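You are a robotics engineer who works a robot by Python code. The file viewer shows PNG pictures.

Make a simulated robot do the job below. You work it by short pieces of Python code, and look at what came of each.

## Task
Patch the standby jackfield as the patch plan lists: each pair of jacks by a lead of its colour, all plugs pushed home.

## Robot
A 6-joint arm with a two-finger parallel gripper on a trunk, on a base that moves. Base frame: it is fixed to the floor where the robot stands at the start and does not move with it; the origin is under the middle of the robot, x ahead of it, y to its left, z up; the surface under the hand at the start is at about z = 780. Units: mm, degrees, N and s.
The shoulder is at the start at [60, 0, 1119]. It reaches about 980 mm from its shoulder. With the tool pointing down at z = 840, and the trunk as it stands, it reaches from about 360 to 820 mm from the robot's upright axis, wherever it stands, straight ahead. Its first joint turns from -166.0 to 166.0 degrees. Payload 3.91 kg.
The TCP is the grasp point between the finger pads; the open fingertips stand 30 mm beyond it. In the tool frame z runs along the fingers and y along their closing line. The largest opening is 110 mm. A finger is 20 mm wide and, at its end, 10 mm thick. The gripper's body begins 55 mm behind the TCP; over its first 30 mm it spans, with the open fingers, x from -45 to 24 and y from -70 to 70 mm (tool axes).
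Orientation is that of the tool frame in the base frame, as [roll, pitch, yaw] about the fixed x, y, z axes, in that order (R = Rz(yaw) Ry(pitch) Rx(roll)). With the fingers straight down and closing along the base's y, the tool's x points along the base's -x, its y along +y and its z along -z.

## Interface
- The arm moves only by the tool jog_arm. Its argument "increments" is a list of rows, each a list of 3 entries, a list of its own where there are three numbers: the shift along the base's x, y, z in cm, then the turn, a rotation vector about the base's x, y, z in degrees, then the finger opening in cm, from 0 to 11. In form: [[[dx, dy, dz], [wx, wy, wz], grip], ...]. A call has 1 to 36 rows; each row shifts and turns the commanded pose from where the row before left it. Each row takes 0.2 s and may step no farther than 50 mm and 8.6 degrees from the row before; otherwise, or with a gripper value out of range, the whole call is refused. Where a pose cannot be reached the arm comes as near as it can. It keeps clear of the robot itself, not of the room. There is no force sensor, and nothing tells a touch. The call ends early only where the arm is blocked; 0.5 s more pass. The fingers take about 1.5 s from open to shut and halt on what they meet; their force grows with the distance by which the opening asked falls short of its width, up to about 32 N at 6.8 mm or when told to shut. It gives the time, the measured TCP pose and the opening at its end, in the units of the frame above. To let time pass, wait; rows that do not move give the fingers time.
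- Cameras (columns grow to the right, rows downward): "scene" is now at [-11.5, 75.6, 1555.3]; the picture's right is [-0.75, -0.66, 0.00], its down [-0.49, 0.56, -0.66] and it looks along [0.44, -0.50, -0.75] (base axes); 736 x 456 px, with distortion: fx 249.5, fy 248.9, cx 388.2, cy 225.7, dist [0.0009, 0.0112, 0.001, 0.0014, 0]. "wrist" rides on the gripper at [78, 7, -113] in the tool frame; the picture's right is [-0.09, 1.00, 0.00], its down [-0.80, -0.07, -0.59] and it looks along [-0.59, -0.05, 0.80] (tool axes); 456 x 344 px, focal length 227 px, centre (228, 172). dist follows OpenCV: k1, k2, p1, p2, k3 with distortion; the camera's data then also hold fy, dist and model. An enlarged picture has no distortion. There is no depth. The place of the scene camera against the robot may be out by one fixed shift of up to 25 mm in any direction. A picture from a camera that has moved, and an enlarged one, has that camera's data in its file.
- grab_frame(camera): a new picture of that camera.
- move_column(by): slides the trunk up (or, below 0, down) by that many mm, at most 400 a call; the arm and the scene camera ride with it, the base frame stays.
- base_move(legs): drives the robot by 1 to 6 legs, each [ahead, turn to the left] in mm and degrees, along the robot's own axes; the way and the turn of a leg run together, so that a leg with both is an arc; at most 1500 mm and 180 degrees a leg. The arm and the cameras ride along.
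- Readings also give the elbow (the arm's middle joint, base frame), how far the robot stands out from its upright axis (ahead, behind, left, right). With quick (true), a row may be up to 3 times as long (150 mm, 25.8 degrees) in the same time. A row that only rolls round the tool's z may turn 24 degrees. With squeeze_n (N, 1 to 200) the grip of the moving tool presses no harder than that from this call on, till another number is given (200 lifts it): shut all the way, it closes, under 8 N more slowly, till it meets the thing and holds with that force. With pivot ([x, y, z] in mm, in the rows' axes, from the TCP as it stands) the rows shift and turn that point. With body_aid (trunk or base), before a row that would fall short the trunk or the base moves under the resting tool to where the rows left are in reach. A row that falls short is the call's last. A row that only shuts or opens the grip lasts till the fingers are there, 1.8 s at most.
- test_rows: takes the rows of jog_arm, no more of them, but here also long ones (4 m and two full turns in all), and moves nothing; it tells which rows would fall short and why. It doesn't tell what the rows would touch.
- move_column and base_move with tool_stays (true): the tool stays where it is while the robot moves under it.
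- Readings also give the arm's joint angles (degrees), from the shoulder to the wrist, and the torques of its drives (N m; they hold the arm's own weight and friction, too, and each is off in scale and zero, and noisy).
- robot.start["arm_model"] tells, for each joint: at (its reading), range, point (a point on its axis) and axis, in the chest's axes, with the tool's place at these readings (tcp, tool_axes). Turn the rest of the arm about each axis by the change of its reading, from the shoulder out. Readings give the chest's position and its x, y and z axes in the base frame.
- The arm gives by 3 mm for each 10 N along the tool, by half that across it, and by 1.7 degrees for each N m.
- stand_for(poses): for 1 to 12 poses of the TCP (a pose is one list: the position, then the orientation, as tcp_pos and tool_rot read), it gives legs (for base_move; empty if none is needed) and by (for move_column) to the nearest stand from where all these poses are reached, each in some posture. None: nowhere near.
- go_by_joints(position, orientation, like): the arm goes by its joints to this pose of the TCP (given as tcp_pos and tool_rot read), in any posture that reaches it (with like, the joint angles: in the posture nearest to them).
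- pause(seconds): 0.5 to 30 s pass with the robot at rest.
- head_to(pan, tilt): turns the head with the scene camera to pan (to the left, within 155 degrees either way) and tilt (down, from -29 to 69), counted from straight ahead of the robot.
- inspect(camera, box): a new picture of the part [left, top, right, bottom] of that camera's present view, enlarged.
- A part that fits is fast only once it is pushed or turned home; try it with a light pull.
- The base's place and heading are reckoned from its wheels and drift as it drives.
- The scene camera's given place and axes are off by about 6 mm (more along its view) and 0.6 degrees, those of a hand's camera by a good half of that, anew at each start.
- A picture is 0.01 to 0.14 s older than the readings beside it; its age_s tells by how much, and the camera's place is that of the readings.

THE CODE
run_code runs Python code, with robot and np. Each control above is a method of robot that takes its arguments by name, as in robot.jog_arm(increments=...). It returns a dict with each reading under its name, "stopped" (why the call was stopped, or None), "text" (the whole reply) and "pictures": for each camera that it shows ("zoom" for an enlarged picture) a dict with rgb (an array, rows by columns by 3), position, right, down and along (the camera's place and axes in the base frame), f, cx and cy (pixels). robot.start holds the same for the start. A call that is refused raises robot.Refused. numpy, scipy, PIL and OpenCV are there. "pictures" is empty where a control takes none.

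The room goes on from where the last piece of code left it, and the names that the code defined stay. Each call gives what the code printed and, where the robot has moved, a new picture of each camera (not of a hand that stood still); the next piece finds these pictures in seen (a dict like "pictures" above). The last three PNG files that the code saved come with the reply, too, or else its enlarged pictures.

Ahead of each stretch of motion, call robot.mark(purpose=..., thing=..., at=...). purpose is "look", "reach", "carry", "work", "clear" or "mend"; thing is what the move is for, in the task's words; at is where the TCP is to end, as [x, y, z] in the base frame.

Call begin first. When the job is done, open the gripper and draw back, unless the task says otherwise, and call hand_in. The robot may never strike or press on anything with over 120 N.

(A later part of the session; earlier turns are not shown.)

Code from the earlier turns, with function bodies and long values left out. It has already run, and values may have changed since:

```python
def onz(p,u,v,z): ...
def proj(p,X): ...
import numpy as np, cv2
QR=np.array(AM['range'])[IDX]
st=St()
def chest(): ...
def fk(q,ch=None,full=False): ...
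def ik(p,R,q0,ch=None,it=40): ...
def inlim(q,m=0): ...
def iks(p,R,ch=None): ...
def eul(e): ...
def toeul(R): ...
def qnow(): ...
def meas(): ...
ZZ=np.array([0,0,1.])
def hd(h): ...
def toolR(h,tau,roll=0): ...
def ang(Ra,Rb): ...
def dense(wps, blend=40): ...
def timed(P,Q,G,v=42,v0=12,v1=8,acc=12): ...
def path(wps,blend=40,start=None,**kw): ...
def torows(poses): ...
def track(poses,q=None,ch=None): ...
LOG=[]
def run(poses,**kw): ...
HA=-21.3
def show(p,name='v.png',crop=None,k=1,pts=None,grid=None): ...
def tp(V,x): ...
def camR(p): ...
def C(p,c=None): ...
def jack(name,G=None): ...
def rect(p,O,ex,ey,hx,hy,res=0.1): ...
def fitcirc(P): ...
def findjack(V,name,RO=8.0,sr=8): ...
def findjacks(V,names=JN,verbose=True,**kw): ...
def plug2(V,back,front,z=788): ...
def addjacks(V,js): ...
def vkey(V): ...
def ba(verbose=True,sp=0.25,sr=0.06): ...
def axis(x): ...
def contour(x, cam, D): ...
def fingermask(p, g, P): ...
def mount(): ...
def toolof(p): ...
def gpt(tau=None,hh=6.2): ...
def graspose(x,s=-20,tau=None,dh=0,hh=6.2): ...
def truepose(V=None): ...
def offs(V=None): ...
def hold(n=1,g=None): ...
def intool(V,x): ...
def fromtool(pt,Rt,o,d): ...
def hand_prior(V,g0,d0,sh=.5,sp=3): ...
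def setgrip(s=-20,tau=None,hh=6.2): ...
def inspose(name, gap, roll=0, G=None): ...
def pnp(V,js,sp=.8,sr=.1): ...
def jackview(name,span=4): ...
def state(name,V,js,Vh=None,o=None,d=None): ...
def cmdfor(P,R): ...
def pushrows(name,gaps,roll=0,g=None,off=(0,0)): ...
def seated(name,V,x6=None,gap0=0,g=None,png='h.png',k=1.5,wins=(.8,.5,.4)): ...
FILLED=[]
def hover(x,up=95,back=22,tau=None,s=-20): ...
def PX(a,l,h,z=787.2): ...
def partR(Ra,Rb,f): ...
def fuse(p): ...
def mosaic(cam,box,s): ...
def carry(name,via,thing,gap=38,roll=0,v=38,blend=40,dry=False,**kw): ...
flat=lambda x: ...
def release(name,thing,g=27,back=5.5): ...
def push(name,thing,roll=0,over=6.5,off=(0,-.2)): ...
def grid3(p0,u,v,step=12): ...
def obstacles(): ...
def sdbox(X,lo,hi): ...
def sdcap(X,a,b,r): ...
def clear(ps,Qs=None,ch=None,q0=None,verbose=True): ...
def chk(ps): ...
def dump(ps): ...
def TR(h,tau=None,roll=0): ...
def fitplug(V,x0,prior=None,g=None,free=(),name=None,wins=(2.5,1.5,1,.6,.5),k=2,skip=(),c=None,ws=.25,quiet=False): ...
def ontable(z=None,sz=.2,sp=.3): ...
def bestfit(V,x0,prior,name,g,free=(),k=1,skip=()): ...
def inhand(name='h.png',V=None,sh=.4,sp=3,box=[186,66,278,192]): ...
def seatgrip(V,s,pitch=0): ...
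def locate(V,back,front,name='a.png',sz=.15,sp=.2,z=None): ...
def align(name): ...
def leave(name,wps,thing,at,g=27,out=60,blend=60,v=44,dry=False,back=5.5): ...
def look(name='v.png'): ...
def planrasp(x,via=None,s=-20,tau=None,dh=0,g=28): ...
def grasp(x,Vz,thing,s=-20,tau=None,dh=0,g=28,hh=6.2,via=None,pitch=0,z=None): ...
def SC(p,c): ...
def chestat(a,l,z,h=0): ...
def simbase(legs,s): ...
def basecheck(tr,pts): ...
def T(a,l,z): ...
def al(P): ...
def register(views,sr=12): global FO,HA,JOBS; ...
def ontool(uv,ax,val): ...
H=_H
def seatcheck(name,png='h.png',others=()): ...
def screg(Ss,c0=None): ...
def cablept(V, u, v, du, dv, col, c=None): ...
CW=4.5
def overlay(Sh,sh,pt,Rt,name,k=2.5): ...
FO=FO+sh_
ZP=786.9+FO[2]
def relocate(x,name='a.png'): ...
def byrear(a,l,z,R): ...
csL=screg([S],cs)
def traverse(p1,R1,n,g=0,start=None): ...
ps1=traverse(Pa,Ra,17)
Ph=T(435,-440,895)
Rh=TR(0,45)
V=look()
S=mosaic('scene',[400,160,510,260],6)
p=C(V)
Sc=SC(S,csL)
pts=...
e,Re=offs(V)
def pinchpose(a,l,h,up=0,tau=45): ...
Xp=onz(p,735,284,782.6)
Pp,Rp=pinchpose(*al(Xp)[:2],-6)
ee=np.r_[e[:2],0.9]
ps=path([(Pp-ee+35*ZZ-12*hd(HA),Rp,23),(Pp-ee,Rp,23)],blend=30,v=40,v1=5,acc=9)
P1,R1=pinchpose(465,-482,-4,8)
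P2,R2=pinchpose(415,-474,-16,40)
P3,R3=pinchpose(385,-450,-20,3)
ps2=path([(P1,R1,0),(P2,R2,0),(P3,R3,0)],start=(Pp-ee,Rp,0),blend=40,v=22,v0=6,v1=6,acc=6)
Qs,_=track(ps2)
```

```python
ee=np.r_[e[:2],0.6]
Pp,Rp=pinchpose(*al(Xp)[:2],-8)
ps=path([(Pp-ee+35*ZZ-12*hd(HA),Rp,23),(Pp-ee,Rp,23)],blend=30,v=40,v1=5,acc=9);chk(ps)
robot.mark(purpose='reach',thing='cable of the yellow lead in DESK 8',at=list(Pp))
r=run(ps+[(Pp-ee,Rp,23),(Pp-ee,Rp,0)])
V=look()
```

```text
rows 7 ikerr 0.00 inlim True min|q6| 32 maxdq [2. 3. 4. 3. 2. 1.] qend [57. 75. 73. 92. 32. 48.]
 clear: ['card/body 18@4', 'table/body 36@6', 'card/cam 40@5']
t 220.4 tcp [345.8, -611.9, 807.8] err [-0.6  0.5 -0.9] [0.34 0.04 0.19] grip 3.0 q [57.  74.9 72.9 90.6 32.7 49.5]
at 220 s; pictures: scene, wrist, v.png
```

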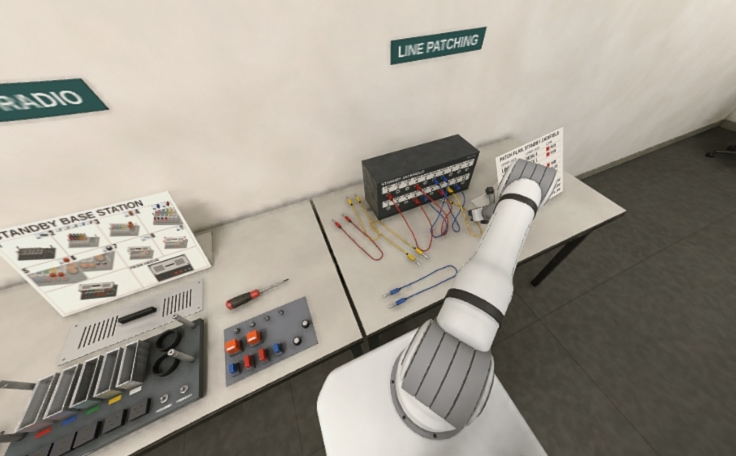

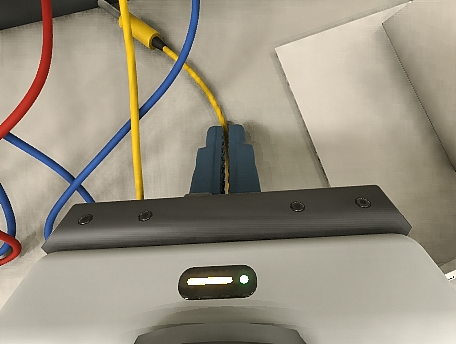

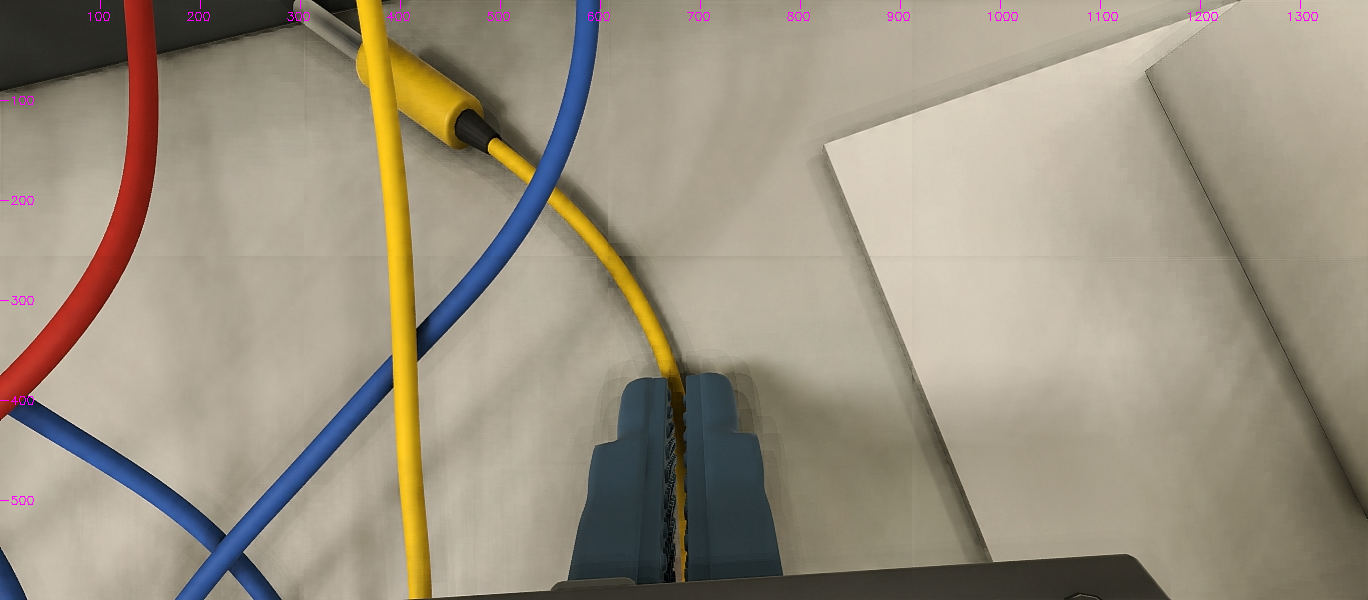

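```python
p=C(V);print(al(onz(p,370,55,787.3)),al(onz(p,468,122,787.3)))
P1,R1=pinchpose(470,-474,-9,6);P2,R2=pinchpose(420,-470,-17,25);P3,R3=pinchpose(388,-455,-20,1.5)
ps2=path([(P1,R1,0),(P2,R2,0),(P3,R3,0)],blend=40,v=22,v0=6,v1=6,acc=6);chk(ps2)
robot.mark(purpose='mend',thing='draw the free yellow plug out from under the loops',at=list(P3))
r=run(ps2)
V=look()
S=mosaic('scene',[400,160,510,260],6); show(S,'s.png',k=1.4,grid=50)
```

```text
[ 655.38 -398.12  786.87] [ 629.23 -421.33  786.87]
rows 10 ikerr 0.00 inlim True min|q6| 33 maxdq [2. 2. 4. 6. 1. 5.] qend [ 67.  67.  96. 116.  36.  22.]
 clear: ['card/body 16@2', 'table/body 36@0', 'card/cam 39@1']
t 222.7 tcp [213.2, -553.6, 810.9] err [0.1 0.2 0.1] [0.24 0.06 0.05] grip 3.0 q [ 67.4  67.2  95.7 114.7  35.3  22.4]
at 223 s; pictures: scene, wrist, v.png, s.png
```

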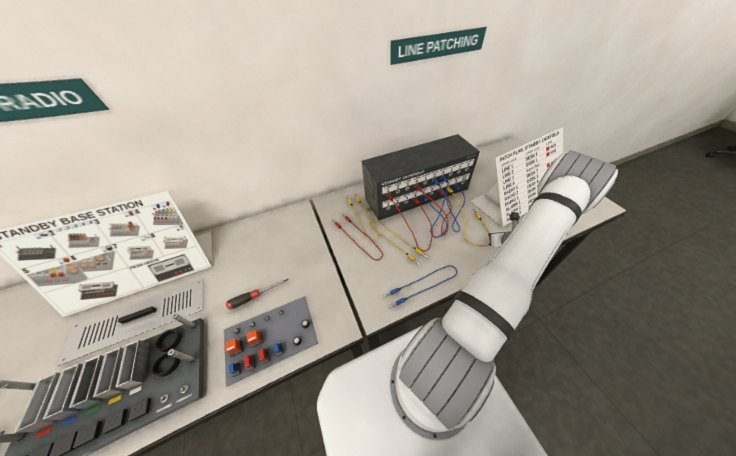

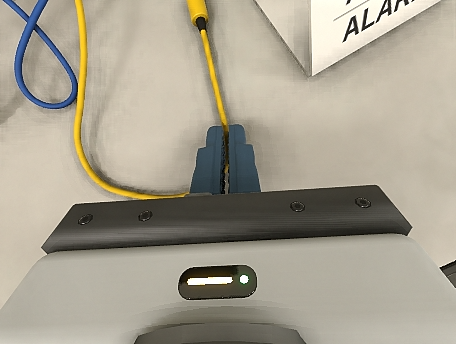

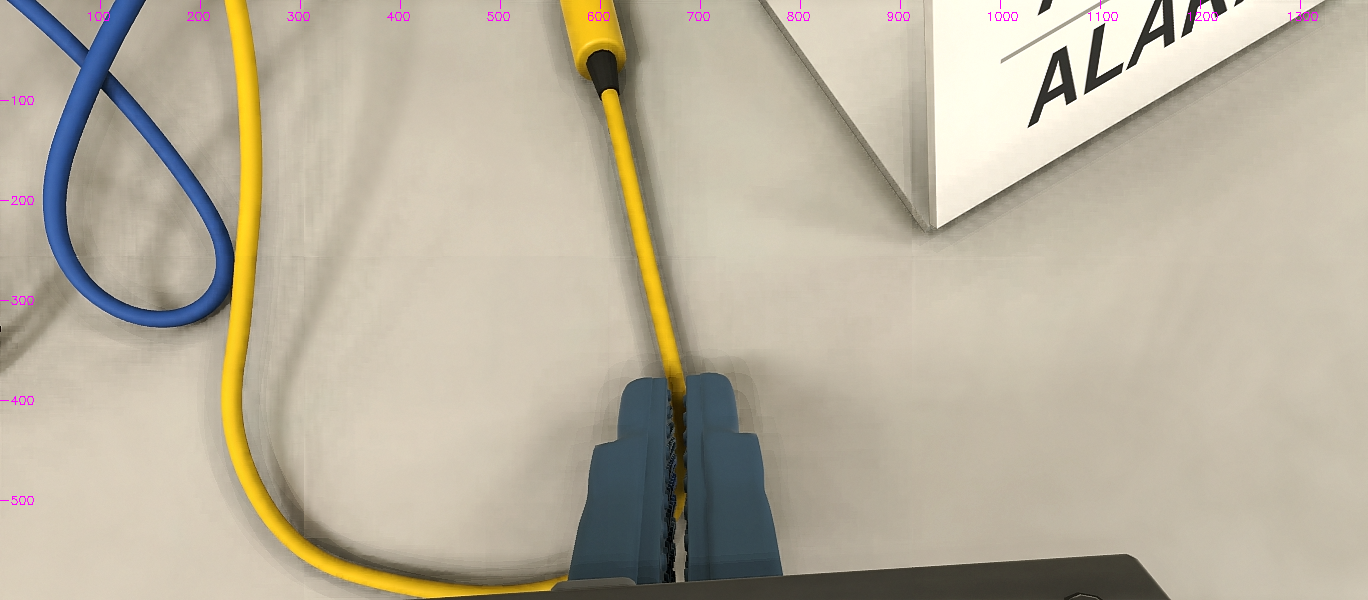

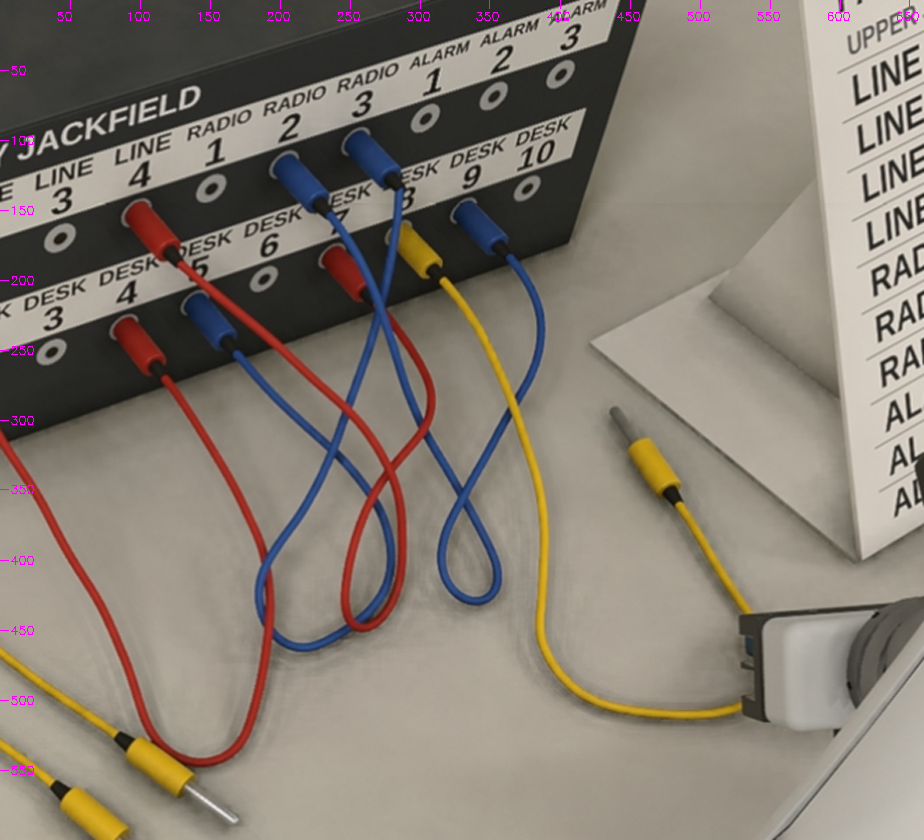

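```python
Sc=SC(S,csL);b_=onz(Sc,479,347,787.3);f_=onz(Sc,455,318,787.3);print(al(b_),al(f_),al(onz(C(V),600,58,787.3)))
d_=f_-b_;h_=np.degrees(np.arctan2(d_[1],d_[0]))-HA;print(h_)
x=PX(*al(f_)[:2],h_)
Ph,Rh=hover(x,up=62,back=28)
Rh=TR(-14,45)
ps=[(st.p,st.R,20)]+path([(st.p+30*ZZ+5*hd(HA),st.R,24),(Ph,Rh,26)],start=(st.p,st.R,20),blend=40,v=36,v0=12);chk(ps)
robot.mark(purpose='reach',thing='second plug of the yellow lead in DESK 8',at=list(graspose(x)[0]))
r=run(ps)
V=look()
```

```text
[ 494.54 -479.91  786.87] [ 525.52 -482.42  786.87] [ 494.14 -476.01  786.87]
-4.626400476264916
rows 7 ikerr 0.00 inlim True min|q6| 32 maxdq [2. 2. 4. 6. 1. 7.] qend [61. 65. 84. 95. 32. 46.]
 clear: ['card/finger 23@6', 'table/body 38@0']
t 225.1 tcp [285.3, -609.3, 873.1] err [-1.4  1.2  1.4] [ 0.12 -0.08  0.05] grip 25.0 q [61.4 64.7 84.5 94.9 31.8 46.3]
at 225 s; pictures: scene, wrist, v.png
```

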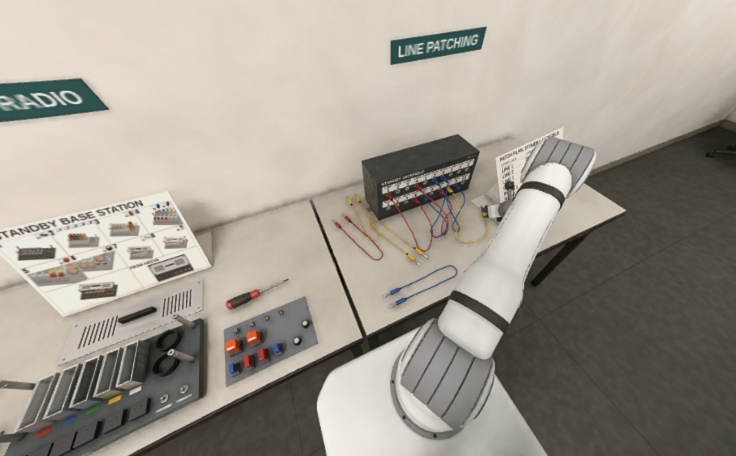

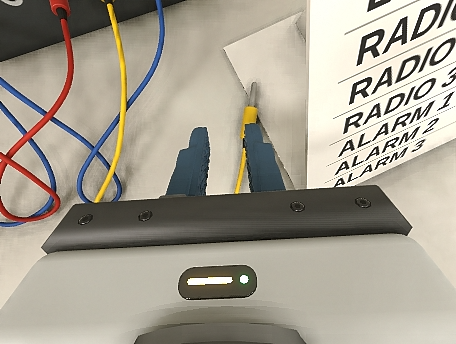

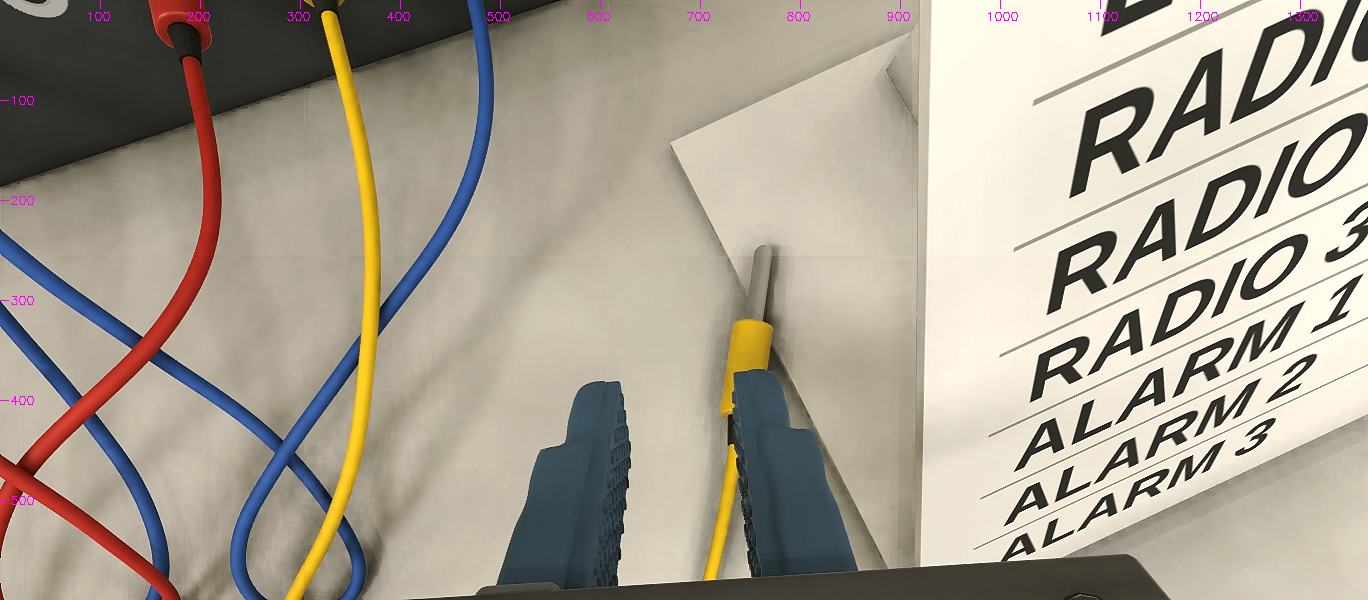

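```python
x,Vz=locate(V,(738,412),(752,322))
p=C(V)
for z in (781,783,785): print('foot',z,al(onz(p,671,143,z)),al(onz(p,770,342,z)),al(onz(p,887,566,z)))
S=mosaic('scene',[440,170,540,260],6); show(S,'s.png',k=1.5,grid=50)
for tau in (45,):
  for dh in (0,-8):
    P,R=graspose(x,-20,tau,dh);print(dh,al(P));clear([(P,R,22)])
```

```text
plug [ 524.73 -516.11  786.98] head -26.30 pitch 0.20 [] good 62/71
foot 781 [ 605.56 -511.59  780.57] [ 520.05 -521.37  780.57] [ 433.44 -532.94  780.57]
foot 783 [ 604.08 -511.28  782.57] [ 519.3  -520.98  782.57] [ 433.45 -532.45  782.57]
foot 785 [ 602.59 -510.97  784.57] [ 518.56 -520.58  784.57] [ 433.46 -531.96  784.57]
0 [ 494.12 -500.98  808.99]
 clear: ['card/body 8@0', 'card/finger 19@0', 'card/cam 24@0', 'table/body 36@0']
-8 [ 495.12 -499.28  808.99]
 clear: ['card/body 14@0', 'card/finger 25@0', 'card/cam 26@0', 'table/body 36@0']
at 225 s; pictures: a.png, s.png
```

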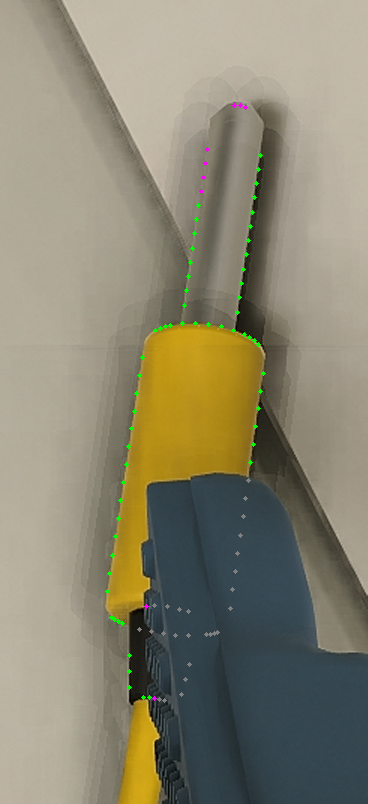

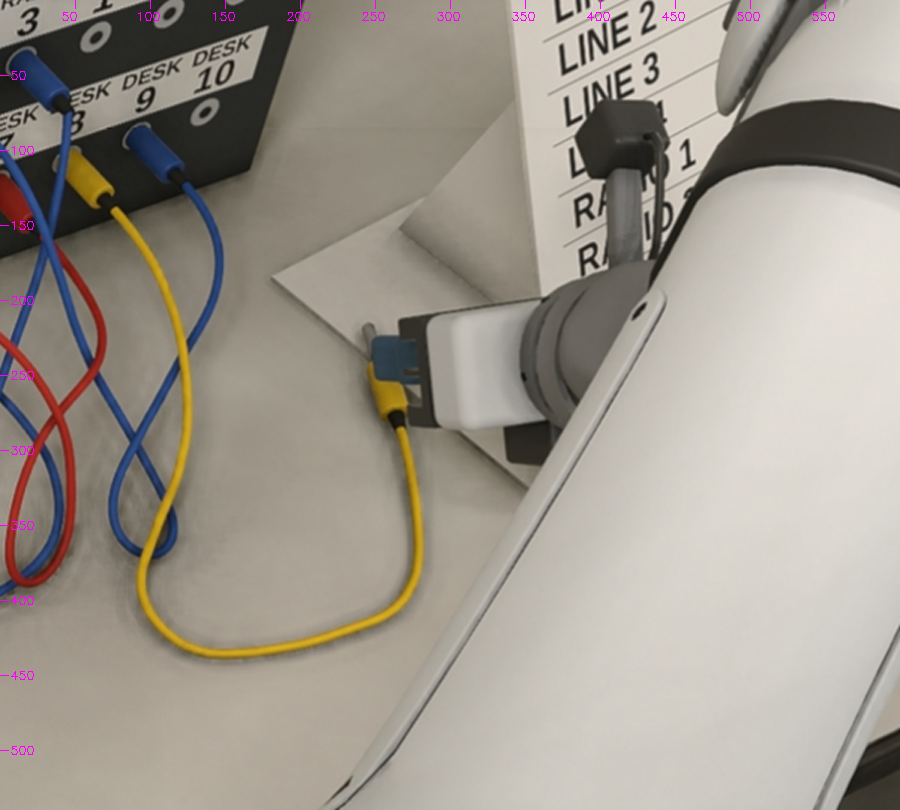

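```python
xg=x.copy();xg[:3]+=1.0*hd(x[3]+90)
ps=planrasp(xg,s=-22,g=21)
Hs=(H.o.copy(),H.d.copy(),H.g.copy());setgrip(-22,45,5.8)
q=track(ps)[0][-1]
for roll in (-35,-40,-45,-48,-52):
    pp=[(*inspose('U10',gp,roll),13) for gp in (70,38,15,0,-6)]
    Qs,E=track(path(pp,start=ps[-1]),q);Q2,_=track(pp,Qs[-1]);print(roll,np.round(Q2[0]),np.round(Q2[-1]));clear(pp,Q2)
print(QR)
```

```text
rows 6 ikerr 0.00 inlim True min|q6| 24 maxdq [1. 3. 3. 7. 3. 2.] qend [ 58.  74.  76. 113.  24.  41.]
 clear: ['card/body 10@5', 'card/finger 16@2', 'card/cam 26@5', 'table/body 36@5']
-35 [ 52.  63.  80. 128.  23.  -9.] [ 47.  69.  66. 118.  16.   6.]
 clear: ['card/body -2@1', 'box/finger 3@4', 'card/finger 25@0', 'card/wrist 40@4', 'plugs/body 44@4']
-40 [ 51.  63.  81. 141.  26. -24.] [ 46.  69.  68. 137.  17. -16.]
 clear: ['card/body 3@1', 'box/finger 4@4', 'card/finger 29@0', 'plugs/body 37@4']
-45 [ 51.  63.  83. 151.  29. -36.] [ 45.  69.  69. 152.  20. -34.]
 clear: ['box/finger 4@4', 'card/body 8@1', 'plugs/body 32@4', 'card/finger 33@0']
-48 [ 50.  64.  84. 155.  31. -43.] [ 45.  69.  70. 159.  22. -42.]
 clear: ['box/finger 4@4', 'card/body 11@1', 'plugs/body 29@4', 'card/finger 35@0', 'box/cam 40@4']
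-52 [ 50.  64.  85. 160.  34. -50.] [ 45.  69.  71. 165.  25. -51.]
 clear: ['box/finger 3@4', 'card/body 16@1', 'plugs/body 27@4', 'box/cam 35@4', 'card/finger 38@0']
[[-164.  164.]
 [ -84.  118.]
 [   2.  147.]
 [-164.  164.]
 [-115.  115.]
 [-172.  172.]]
at 225 s; pictures: none, as the robot has not moved
```

```python
grasp(xg,Vz,'second plug of the yellow lead in DESK 8',s=-22,g=21.5,hh=5.8)
```

```text
rows 6 ikerr 0.00 inlim True min|q6| 24 maxdq [1. 3. 3. 6. 3. 2.] qend [ 58.  74.  76. 113.  24.  41.]
 clear: ['card/body 9@5', 'card/finger 15@2', 'card/cam 25@5', 'table/body 36@5']
t 227.6 tcp [306.2, -641.5, 810.0] err [-0.3  1.1  0.7] [-0.12 -0.03 -0.2 ] grip 12.2 q [ 57.8  73.8  75.7 113.1  24.   41. ]
plug [ 525.49 -515.79  786.3 ] head -26.15 pitch 0.07 [29.59] good 66/70
 in hand [ 9.33 -0.06 41.45] [ 0.71 -0.    0.71] grip point [-6.26 -0.03 25.93] plug z 786.7 ls 29.59
at 228 s; pictures: scene, wrist, h.png
```

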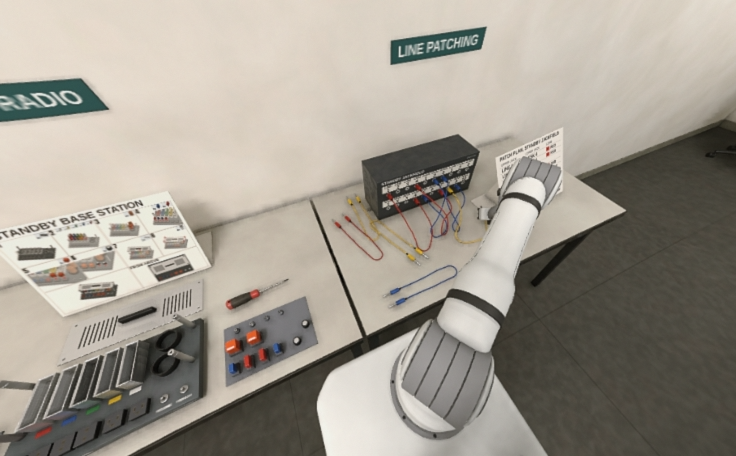

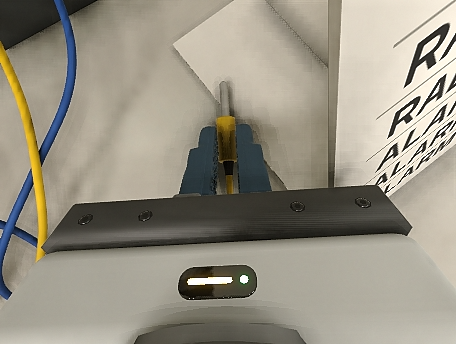

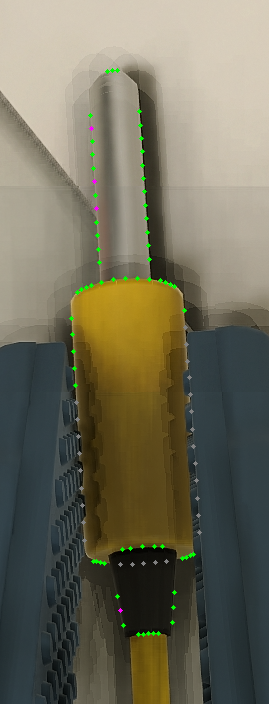

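```python
roll=-47
P,R=inspose('U10',38,roll)
via=[(st.p+38*ZZ+14*hd(HA+90),partR(st.R,R,.12)),(T(548,-478,905),partR(st.R,R,.8))]
ps=carry('U10',via,'',roll=roll,dry=True)
```

```text
rows 12 ikerr 0.00 inlim True min|q6| 24 maxdq [ 1.  3.  3.  7.  1. 11.] qend [ 48.  65.  78. 156.  27. -41.]
 clear: ['card/body 9@10', 'card/cam 30@0', 'card/finger 32@0', 'table/body 44@0']
[ 552.69 -526.09  795.34] [ 363.66 -431.34  962.2 ] [ 58.  72.  78. 115.  24.  38.]
[ 554.22 -519.39  813.52] [ 364.5  -421.35  977.68] [ 57.  70.  81. 120.  24.  30.]
[ 560.54 -513.54  831.53] [ 369.47 -410.55  991.02] [ 56.  67.  84. 127.  24.  19.]
[ 570.27 -510.33  843.82] [ 377.32 -402.37  997.66] [ 55.  66.  85. 134.  25.   8.]
[ 580.4  -507.55  854.7 ] [ 385.21 -395.25 1002.51] [ 54.  66.  85. 140.  25.  -2.]
[ 590.47 -504.63  865.43] [ 392.72 -388.7  1006.89] [ 53.  65.  86. 145.  27. -12.]
[ 600.49 -501.61  876.01] [ 399.88 -382.77 1010.87] [ 52.  65.  86. 149.  28. -21.]
[ 611.79 -499.85  887.84] [ 408.05 -378.89 1015.93] [ 51.  64.  86. 152.  29. -29.]
[ 626.58 -501.41  903.01] [ 419.46 -379.1  1024.24] [ 50.  64.  85. 154.  29. -35.]
[ 646.3  -504.73  916.58] [ 436.39 -381.94 1032.4 ] [ 49.  64.  82. 155.  29. -40.]
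[ 662.63 -505.6   919.07] [ 452.02 -382.76 1033.55] [ 48.  65.  79. 156.  27. -41.]
[ 668.29 -505.59  918.62] [ 457.67 -382.76 1033.1 ] [ 48.  65.  78. 156.  27. -41.]
at 228 s; pictures: none, as the robot has not moved
```

```python
carry('U10',via,'yellow plug to ALARM 3',roll=roll)
align('U10');show(H.Va,'v.png',k=.75)
```

```text
rows 12 ikerr 0.00 inlim True min|q6| 24 maxdq [ 1.  3.  3.  7.  1. 11.] qend [ 48.  65.  78. 156.  27. -41.]
 clear: ['card/body 9@10', 'card/cam 30@0', 'card/finger 32@0', 'table/body 44@0']
t 230.5 tcp [412.0, -670.2, 934.2] err [-0.7 -0.2 -0.4] [ 0.18 -0.05 -0.09] grip 12.2 q [ 47.9  65.7  78.1 155.6  26.2 -40.2]
plug [ 638.02 -505.84  917.91] head 0.26 pitch 0.59 [] good 66/70
 in hand: front [ 9.36 -0.02 41.61] tilt 45.81 yaw 0.17 change of tip [ 0.28  0.18 -0.09]
 pnp n 3 shift [-0.06  0.1   0.9 ] turn [ 0.03  0.03 -0.02] rms 0.05
 jacks ['U8', 'U9', 'U10']
 tip vs jack (in,left,up) [-7.84  0.55  0.89] front [-37.84   0.43   0.57] axis yaw 0.22 pitch 0.60 true-cmd [-0.35 -0.04  0.39] [ 0.17  0.05 -0.1 ]
at 230 s; pictures: scene, wrist, h.png, v.png
```

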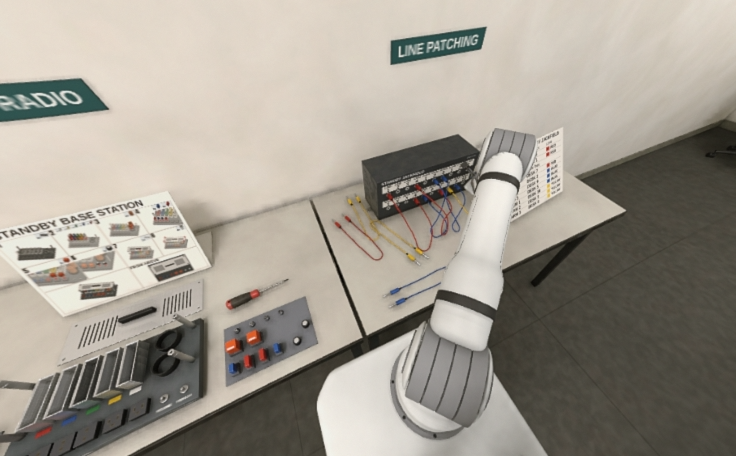

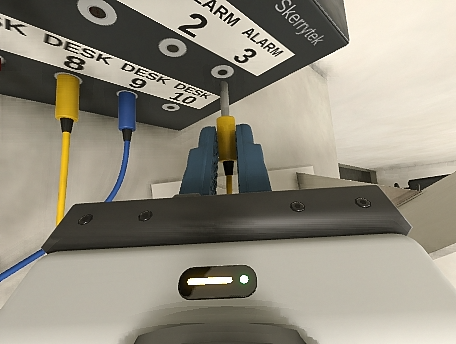

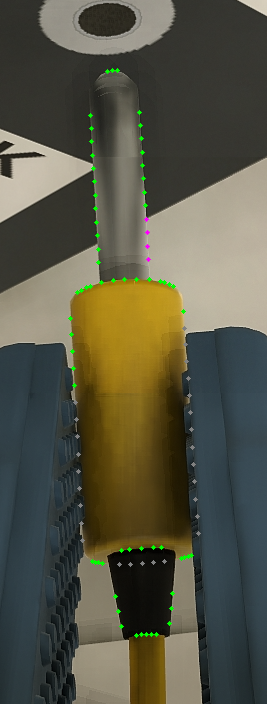

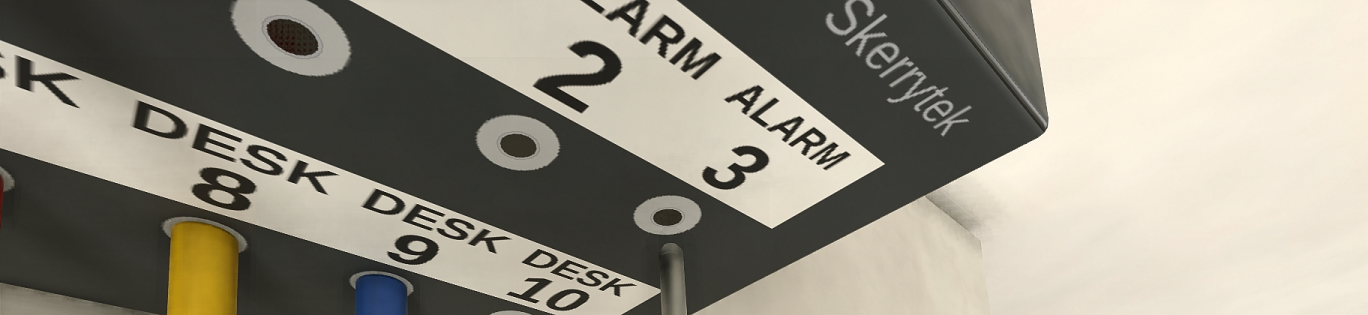

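```python
V=push('U10','push yellow plug into ALARM 3',roll=roll,over=8)
show(V,'v.png',k=0.6,grid=200)
```

```text
t 232.7 tcp [448.1, -683.8, 935.0] err [-7.7  2.5  0.8] [ 0.45  0.15 -0.28] grip 12.2 q [ 45.   68.7  70.2 158.4  20.2 -41.1]
 pnp n 3 shift [ 0.3  -0.12  0.94] turn [-0.05  0.07 -0.  ] rms 0.11
plug [ 676.49 -506.3   918.27] head 0.62 pitch 0.34 [] good 44/44
  U10 GAP -0.63 by hand -0.60 ['D10', 'U8', 'U9'] true-cmd [-7.59 -0.16  0.81] torques [-9.21, -29.13, 0.34, -11.46, -0.31, 2.47, -0.01]
at 233 s; pictures: scene, wrist, h.png, v.png
```

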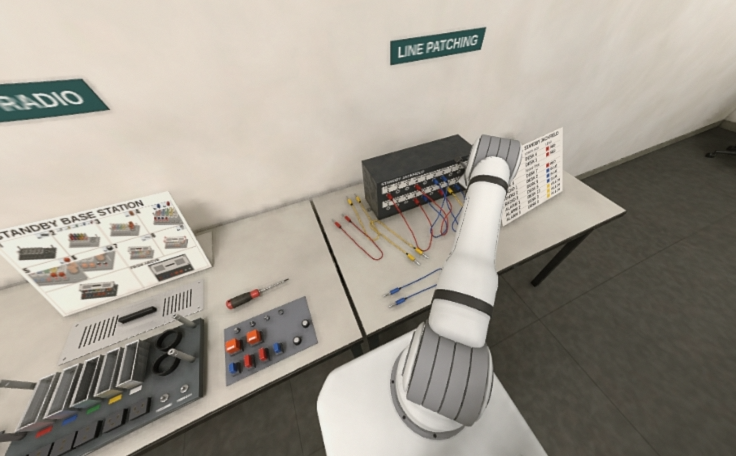

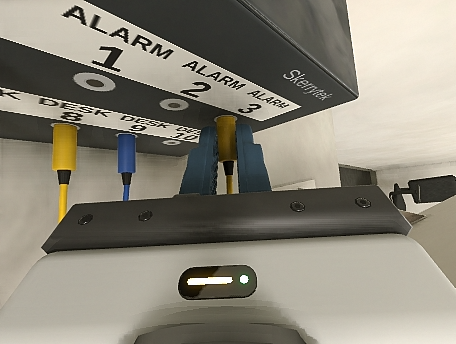

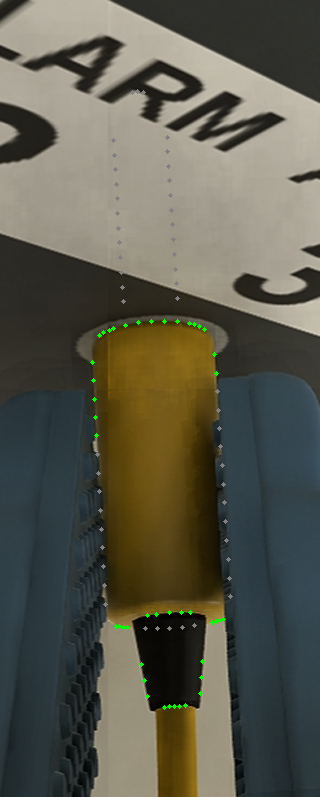

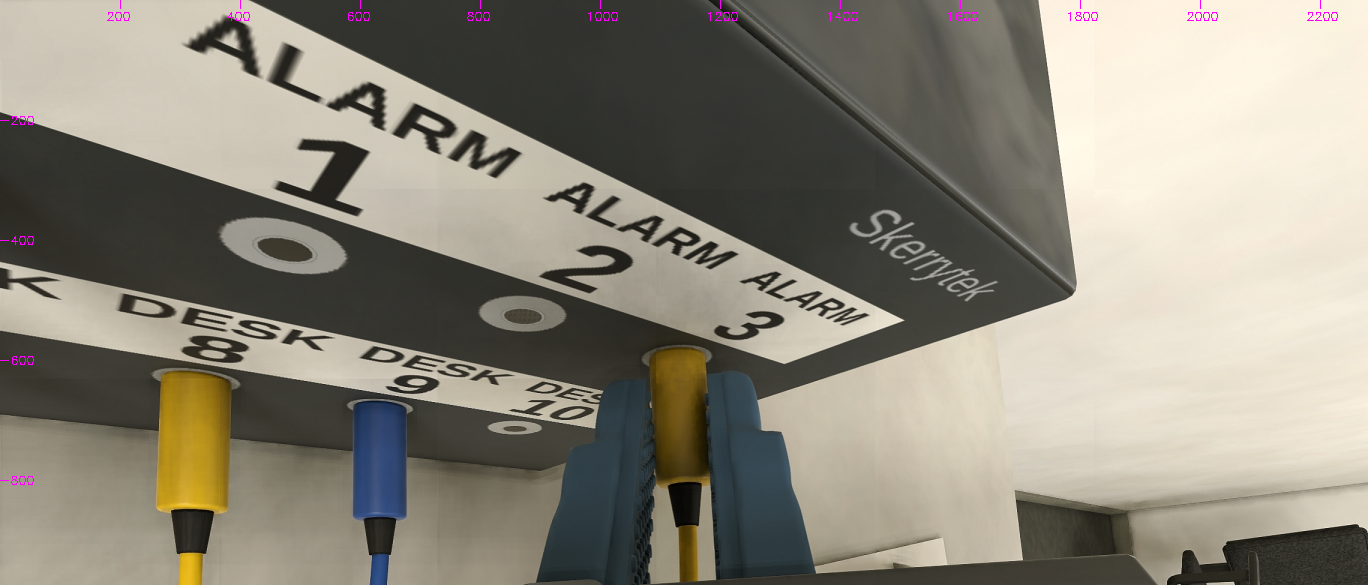

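```python
FILLED.append('U10')
S=mosaic('scene',[325,185,465,315],6); show(S,'s.png',k=1.5,grid=50)
Sc=SC(S,csL)
show(S,'a.png',crop=[180,180,360,360],k=5,grid=20)
```

```text
at 233 s; pictures: s.png, a.png
```

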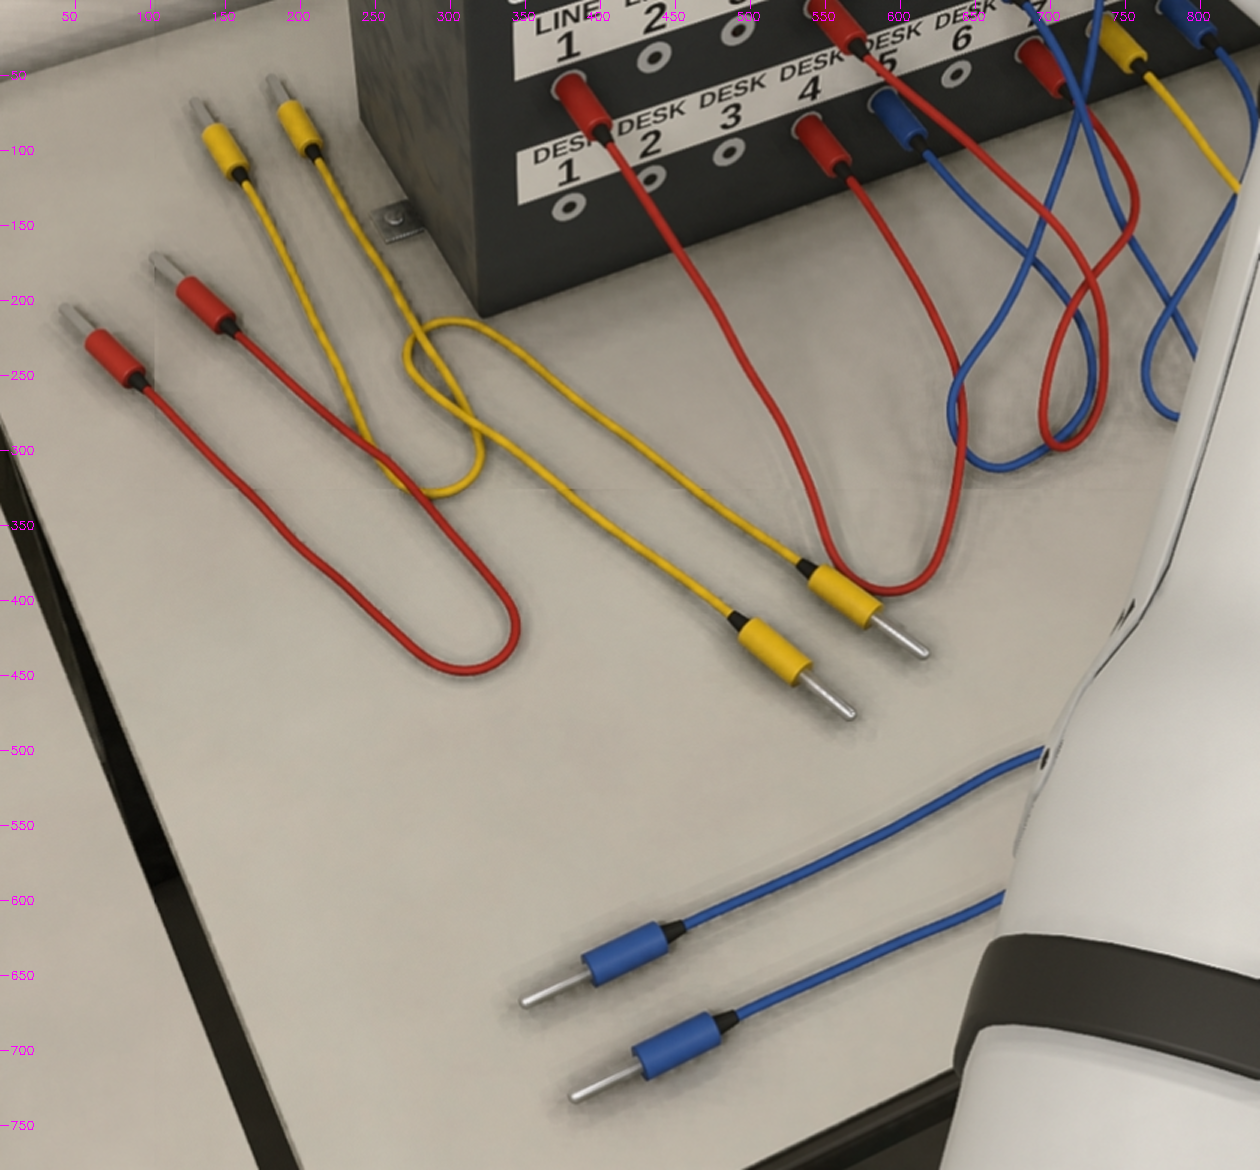

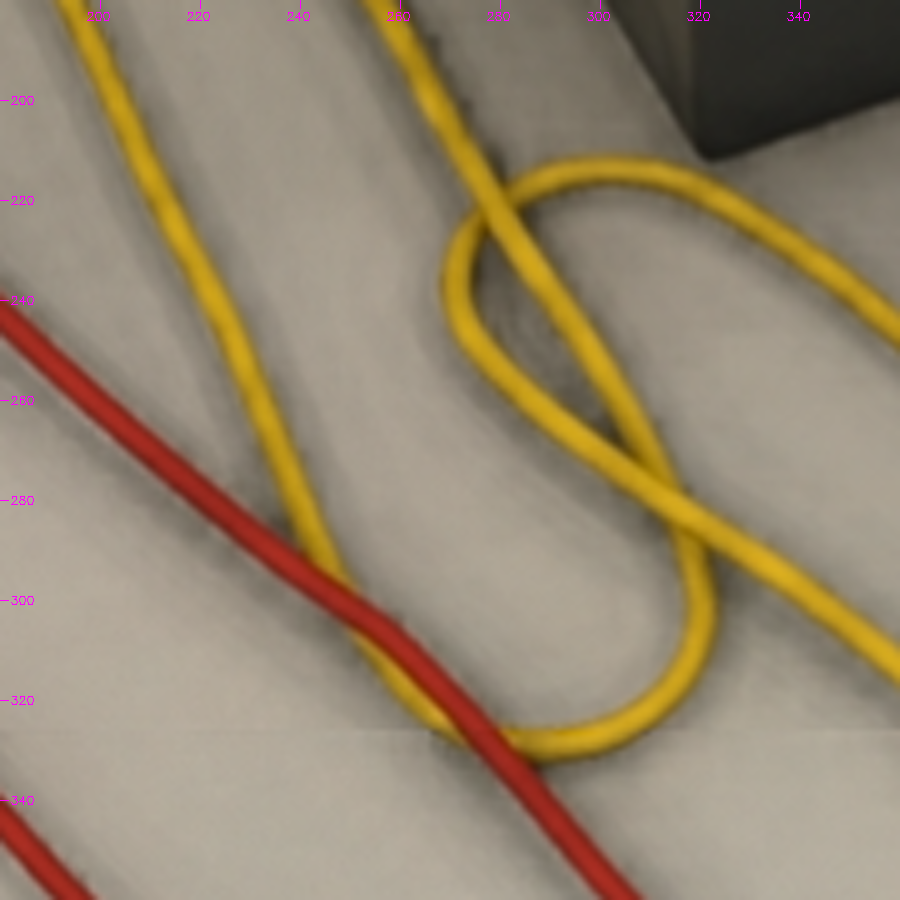

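```python
for L in LOG[-12:]:
    print(L[0],np.round(al(L[3])),np.round(L[5]))
print('ps1');
for p_,R_,g_ in ps1: print(np.round(al(p_)),np.round(al(R_[:,2]*100)),np.round(al(R_[:,0]*100)))
for nm,uv in dict(o_front=(143,86),o_back=(158,111),i_front=(192,70),i_back=(206,96),A_back=(544,383),A_front=(582,410),B_back=(498,418),B_front=(535,448),R_f=(123,190),R_b=(149,213),RL_f=(62,224),RL_b=(88,249),b1b=(441,624),b1f=(393,646),b2b=(476,685),b2f=(426,708)).items(): print(nm,al(onz(Sc,*uv,787.3)))
for nm,uv in dict(x1=(279,222),x2=(315,282),x3=(245,297),U2=(295,328),U3=(285,216),UR=(320,447),redU=(592,394)).items(): print(nm,al(onz(Sc,*uv,783)))
```

```text
192.7 [464.  59. 899.] [ 4. 59.  0. 93.  2. 73.  1.]
194.9 [444.  62. 811.] [ 4. 69.  0. 91.  2. 66.  1.]
198.8 [ 454.  102. 1408.] [ 18.   0.   0. 100.  44.  89.  77.]
212.5 [ 603. -419.  867.] [50. 72.  0. 69. 78. 34. 63.]
214.8 [ 643. -420.  863.] [47. 76.  0. 58. 68. 33. 77.]
217.9 [ 435. -440.  896.] [64. 60.  0. 90. 82. 40. 44.]
220.4 [ 519. -458.  807.] [57. 75.  0. 73. 91. 33. 50.]
222.7 [ 375. -450.  810.] [ 67.  67.   0.  96. 115.  35.  22.]
225.1 [ 462. -477.  873.] [61. 65.  0. 84. 95. 32. 46.]
227.6 [ 493. -500.  810.] [ 58.  74.   0.  76. 113.  24.  41.]
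230.5 [ 602. -489.  934.] [ 48.  66.   0.  78. 156.  26. -40.]
232.7 [ 640. -490.  935.] [ 45.  69.   0.  70. 158.  20. -41.]
ps1
[ 453.  101. 1408.] [ 13.  70. -71.] [13. 70. 71.]
[ 453.   93. 1408.] [ 15.  69. -71.] [15. 69. 71.]
[ 453.   78. 1408.] [ 17.  69. -71.] [17. 69. 71.]
[ 453.   58. 1408.] [ 21.  67. -71.] [21. 67. 71.]
[ 453.   31. 1408.] [ 26.  66. -71.] [26. 66. 71.]
[ 452.   -1. 1408.] [ 32.  63. -71.] [32. 63. 71.]
[ 452.  -39. 1408.] [ 39.  59. -71.] [39. 59. 71.]
[ 451.  -83. 1408.] [ 46.  54. -71.] [46. 54. 71.]
[ 451. -131. 1408.] [ 52.  47. -71.] [52. 47. 71.]
[ 450. -175. 1408.] [ 58.  41. -71.] [58. 41. 71.]
[ 450. -213. 1408.] [ 62.  34. -71.] [62. 34. 71.]
[ 449. -245. 1408.] [ 65.  28. -71.] [65. 28. 71.]
[ 449. -272. 1408.] [ 67.  24. -71.] [67. 24. 71.]
[ 449. -292. 1408.] [ 68.  20. -71.] [68. 20. 71.]
[ 449. -307. 1408.] [ 69.  17. -71.] [69. 17. 71.]
[ 448. -316. 1408.] [ 69.  15. -71.] [69. 15. 71.]
[ 448. -319. 1408.] [ 69.  15. -71.] [69. 15. 71.]
o_front [853.65   1.06 786.87]
o_back [822.3   -0.06 786.87]
i_front [854.19 -40.2  786.87]
i_back [821.81 -39.58 786.87]
A_back [ 470.83 -143.76  786.87]
A_front [ 441.44 -155.62  786.87]
B_back [ 459.54 -103.08  786.87]
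B_front [ 429.13 -113.61  786.87]
R_f [755.44  51.55 786.87]
R_b [725.76  41.88 786.87]
RL_f [742.84 102.37 786.87]
RL_b [712.1   92.81 786.87]
b1b [346.47  -4.09 786.87]
b1f [346.15  27.44 786.87]
b2b [304.26  -5.15 786.87]
b2f [304.33  26.82 786.87]
x1 [680.54 -41.49 782.57]
x2 [617.98 -42.55 782.57]
x3 [626.72   7.01 782.57]
U2 [586.82 -13.81 782.57]
U3 [684.01 -47.71 782.57]
UR [491.65   9.61 782.57]
redU [ 451.89 -169.9   782.57]
at 233 s; pictures: none, as the robot has not moved
```

```python
x=PX(853.6,1,2)
Ph,Rh=hover(x,up=70,back=26)
Ph=Ph+8*hd(HA+90)
wps=[(T(560,-380,1005),partR(st.R,TR(0,35),.6),26),(T(590,-90,990),TR(0,33),26),(T(700,18,930),TR(0,38),26),(Ph,TR(1,42),26)]
ps=leave('U10',wps,'',Ph,g=25,back=7.3,out=50,dry=True,blend=90,v=48)
P,R=graspose(x,-20,45);Q,_=track(ps+path([(P,R,26)],start=ps[-1]));print(Q[-1]);clear([(P,R,26)],Q[-1:])
```

```text
rows 21 ikerr 0.00 inlim True min|q6| 9 maxdq [ 5.  5.  7. 20.  4. 25.] qend [  7.  66.  79. 137.   9.  36.]
 clear: ['plugs/finger -7@0', 'box/finger 8@0', 'box/body 19@16', 'card/body 28@0', 'plugs/body 31@0', 'box/wrist 37@20', 'box/fore 42@20', 'box/cam 44@0']
 clear: ['plugs/finger 14@0', 'box/finger 15@11', 'box/body 19@13', 'card/body 28@0', 'box/wrist 37@17', 'box/fore 42@17', 'plugs/body 43@0']
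0 [ 641. -489.  934.] [ 498. -382. 1034.] [ 45.  69.  70. 158.  21. -41.]
1 [ 641. -489.  934.] [ 498. -382. 1034.] [ 45.  69.  70. 158.  21. -41.]
2 [ 634. -484.  938.] [ 491. -377. 1039.] [ 45.  67.  73. 159.  22. -42.]
3 [ 620. -473.  949.] [ 477. -366. 1050.] [ 45.  64.  78. 160.  24. -43.]
4 [ 604. -452.  963.] [ 463. -354. 1075.] [ 46.  59.  84. 155.  22. -35.]
5 [ 586. -426.  979.] [ 449. -341. 1107.] [ 46.  54.  90. 141.  18. -18.]
6 [ 574. -397.  991.] [ 442. -329. 1133.] [ 45.  50.  94. 121.  16.   7.]
7 [ 567. -354.  999.] [ 440. -304. 1152.] [ 44.  46.  98. 104.  15.  29.]
8 [ 568. -307. 1001.] [ 444. -269. 1160.] [ 41.  43. 103.  99.  15.  38.]
9 [ 572. -261.  999.] [ 451. -231. 1161.] [ 37.  42. 106. 102.  14.  40.]
10 [ 577. -215.  996.] [ 458. -193. 1162.] [ 33.  40. 110. 104.  14.  43.]
11 [ 582. -168.  994.] [ 466. -154. 1162.] [ 29.  39. 112. 106.  13.  46.]
12 [ 593. -123.  988.] [ 478. -116. 1158.] [ 24.  39. 114. 111.  13.  46.]
13 [611. -82. 978.] [ 496.  -79. 1148.] [ 20.  40. 113. 119.  12.  43.]
14 [637. -45. 965.] [ 519.  -45. 1132.] [ 15.  43. 111. 131.  12.  36.]
15 [669. -17. 947.] [ 547.  -17. 1112.] [ 11.  47. 106. 142.  11.  28.]
16 [706.   1. 927.] [ 580.    1. 1088.] [  9.  52.  99. 148.  11.  24.]
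17 [743.  13. 907.] [ 611.   12. 1064.] [  7.  57.  92. 150.  10.  24.]
18 [770.  10. 892.] [ 635.    8. 1047.] [  7.  62.  85. 144.   9.  29.]
19 [787.   8. 883.] [ 650.    5. 1036.] [  7.  64.  81. 140.   9.  34.]
20 [793.   7. 879.] [ 656.    5. 1032.] [  7.  66.  79. 137.   9.  36.]
[  7.85  76.97  67.6  140.78  11.55  31.31]
 clear: ['box/body 15@0', 'box/wrist 17@0', 'box/fore 22@0', 'table/body 37@0', 'box/finger 45@0']
at 233 s; pictures: none, as the robot has not moved
```

```python
wps=[(T(560,-380,1000),partR(st.R,TR(-15,42),.6),26),(T(570,-70,985),TR(-12,40),26),(T(690,28,930),TR(-5,42),26),(Ph,TR(-2,44),26)]
ps=leave('U10',wps,'',Ph,g=25,back=7.3,out=50,dry=True,blend=90,v=48)
```

```text
rows 22 ikerr 0.00 inlim False min|q6| 10 maxdq [ 5.  5.  8.  7.  2. 14.] qend [  7.  65.  80. 160.  10.  16.]
 clear: ['plugs/finger -7@0', 'box/finger 8@0', 'box/body 26@21', 'card/body 28@0', 'plugs/body 31@0', 'box/wrist 43@21', 'box/cam 44@0']
 clear: ['plugs/finger 14@0', 'box/body 26@18', 'card/body 28@0', 'box/finger 28@0', 'plugs/body 43@0', 'box/wrist 43@18']
0 [ 641. -489.  934.] [ 498. -382. 1034.] [ 45.  69.  70. 158.  21. -41.]
1 [ 641. -489.  934.] [ 498. -382. 1034.] [ 45.  69.  70. 158.  21. -41.]
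2 [ 635. -484.  938.] [ 491. -377. 1038.] [ 45.  67.  73. 159.  22. -42.]
3 [ 620. -473.  949.] [ 477. -366. 1049.] [ 45.  64.  78. 160.  24. -43.]
4 [ 604. -453.  961.] [ 463. -351. 1069.] [ 45.  60.  84. 158.  24. -38.]
5 [ 587. -428.  976.] [ 449. -334. 1094.] [ 45.  55.  91. 154.  22. -27.]
6 [ 575. -402.  986.] [ 439. -319. 1115.] [ 45.  51.  95. 146.  20. -13.]
7 [ 566. -363.  994.] [ 432. -292. 1132.] [ 43.  47. 101. 141.  19.  -1.]
8 [ 563. -318.  996.] [ 430. -256. 1140.] [ 41.  44. 106. 141.  18.   4.]
9 [ 563. -272.  995.] [ 432. -217. 1141.] [ 37.  42. 111. 147.  19.   3.]
10 [ 565. -227.  993.] [ 434. -177. 1142.] [ 33.  40. 115. 152.  19.   3.]
11 [ 566. -181.  990.] [ 436. -138. 1142.] [ 29.  39. 118. 158.  20.   3.]
12 [ 569. -136.  988.] [ 439.  -99. 1142.] [ 24.  38. 121. 163.  20.   3.]
13 [580. -92. 981.] [ 450.  -62. 1137.] [ 19.  38. 122. 168.  21.   4.]
14 [601. -53. 971.] [ 470.  -28. 1127.] [ 15.  40. 120. 172.  21.   3.]
15 [630. -21. 957.] [ 497.   -1. 1112.] [ 11.  43. 116. 175.  20.   3.]
16 [666.   1. 941.] [ 531.   16. 1094.] [  8.  48. 110. 177.  19.   2.]
17 [706.  13. 922.] [ 568.   25. 1073.] [  6.  53. 102. 176.  17.   3.]
18 [743.  17. 904.] [ 604.   26. 1054.] [  6.  58.  93. 172.  14.   5.]
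19 [770.  12. 891.] [ 629.   18. 1039.] [  6.  62.  87. 167.  12.  10.]
20 [787.   8. 883.] [ 645.   14. 1030.] [  6.  64.  82. 162.  11.  14.]
21 [793.   7. 879.] [ 651.   12. 1027.] [  7.  65.  80. 160.  10.  16.]
at 233 s; pictures: none, as the robot has not moved
```

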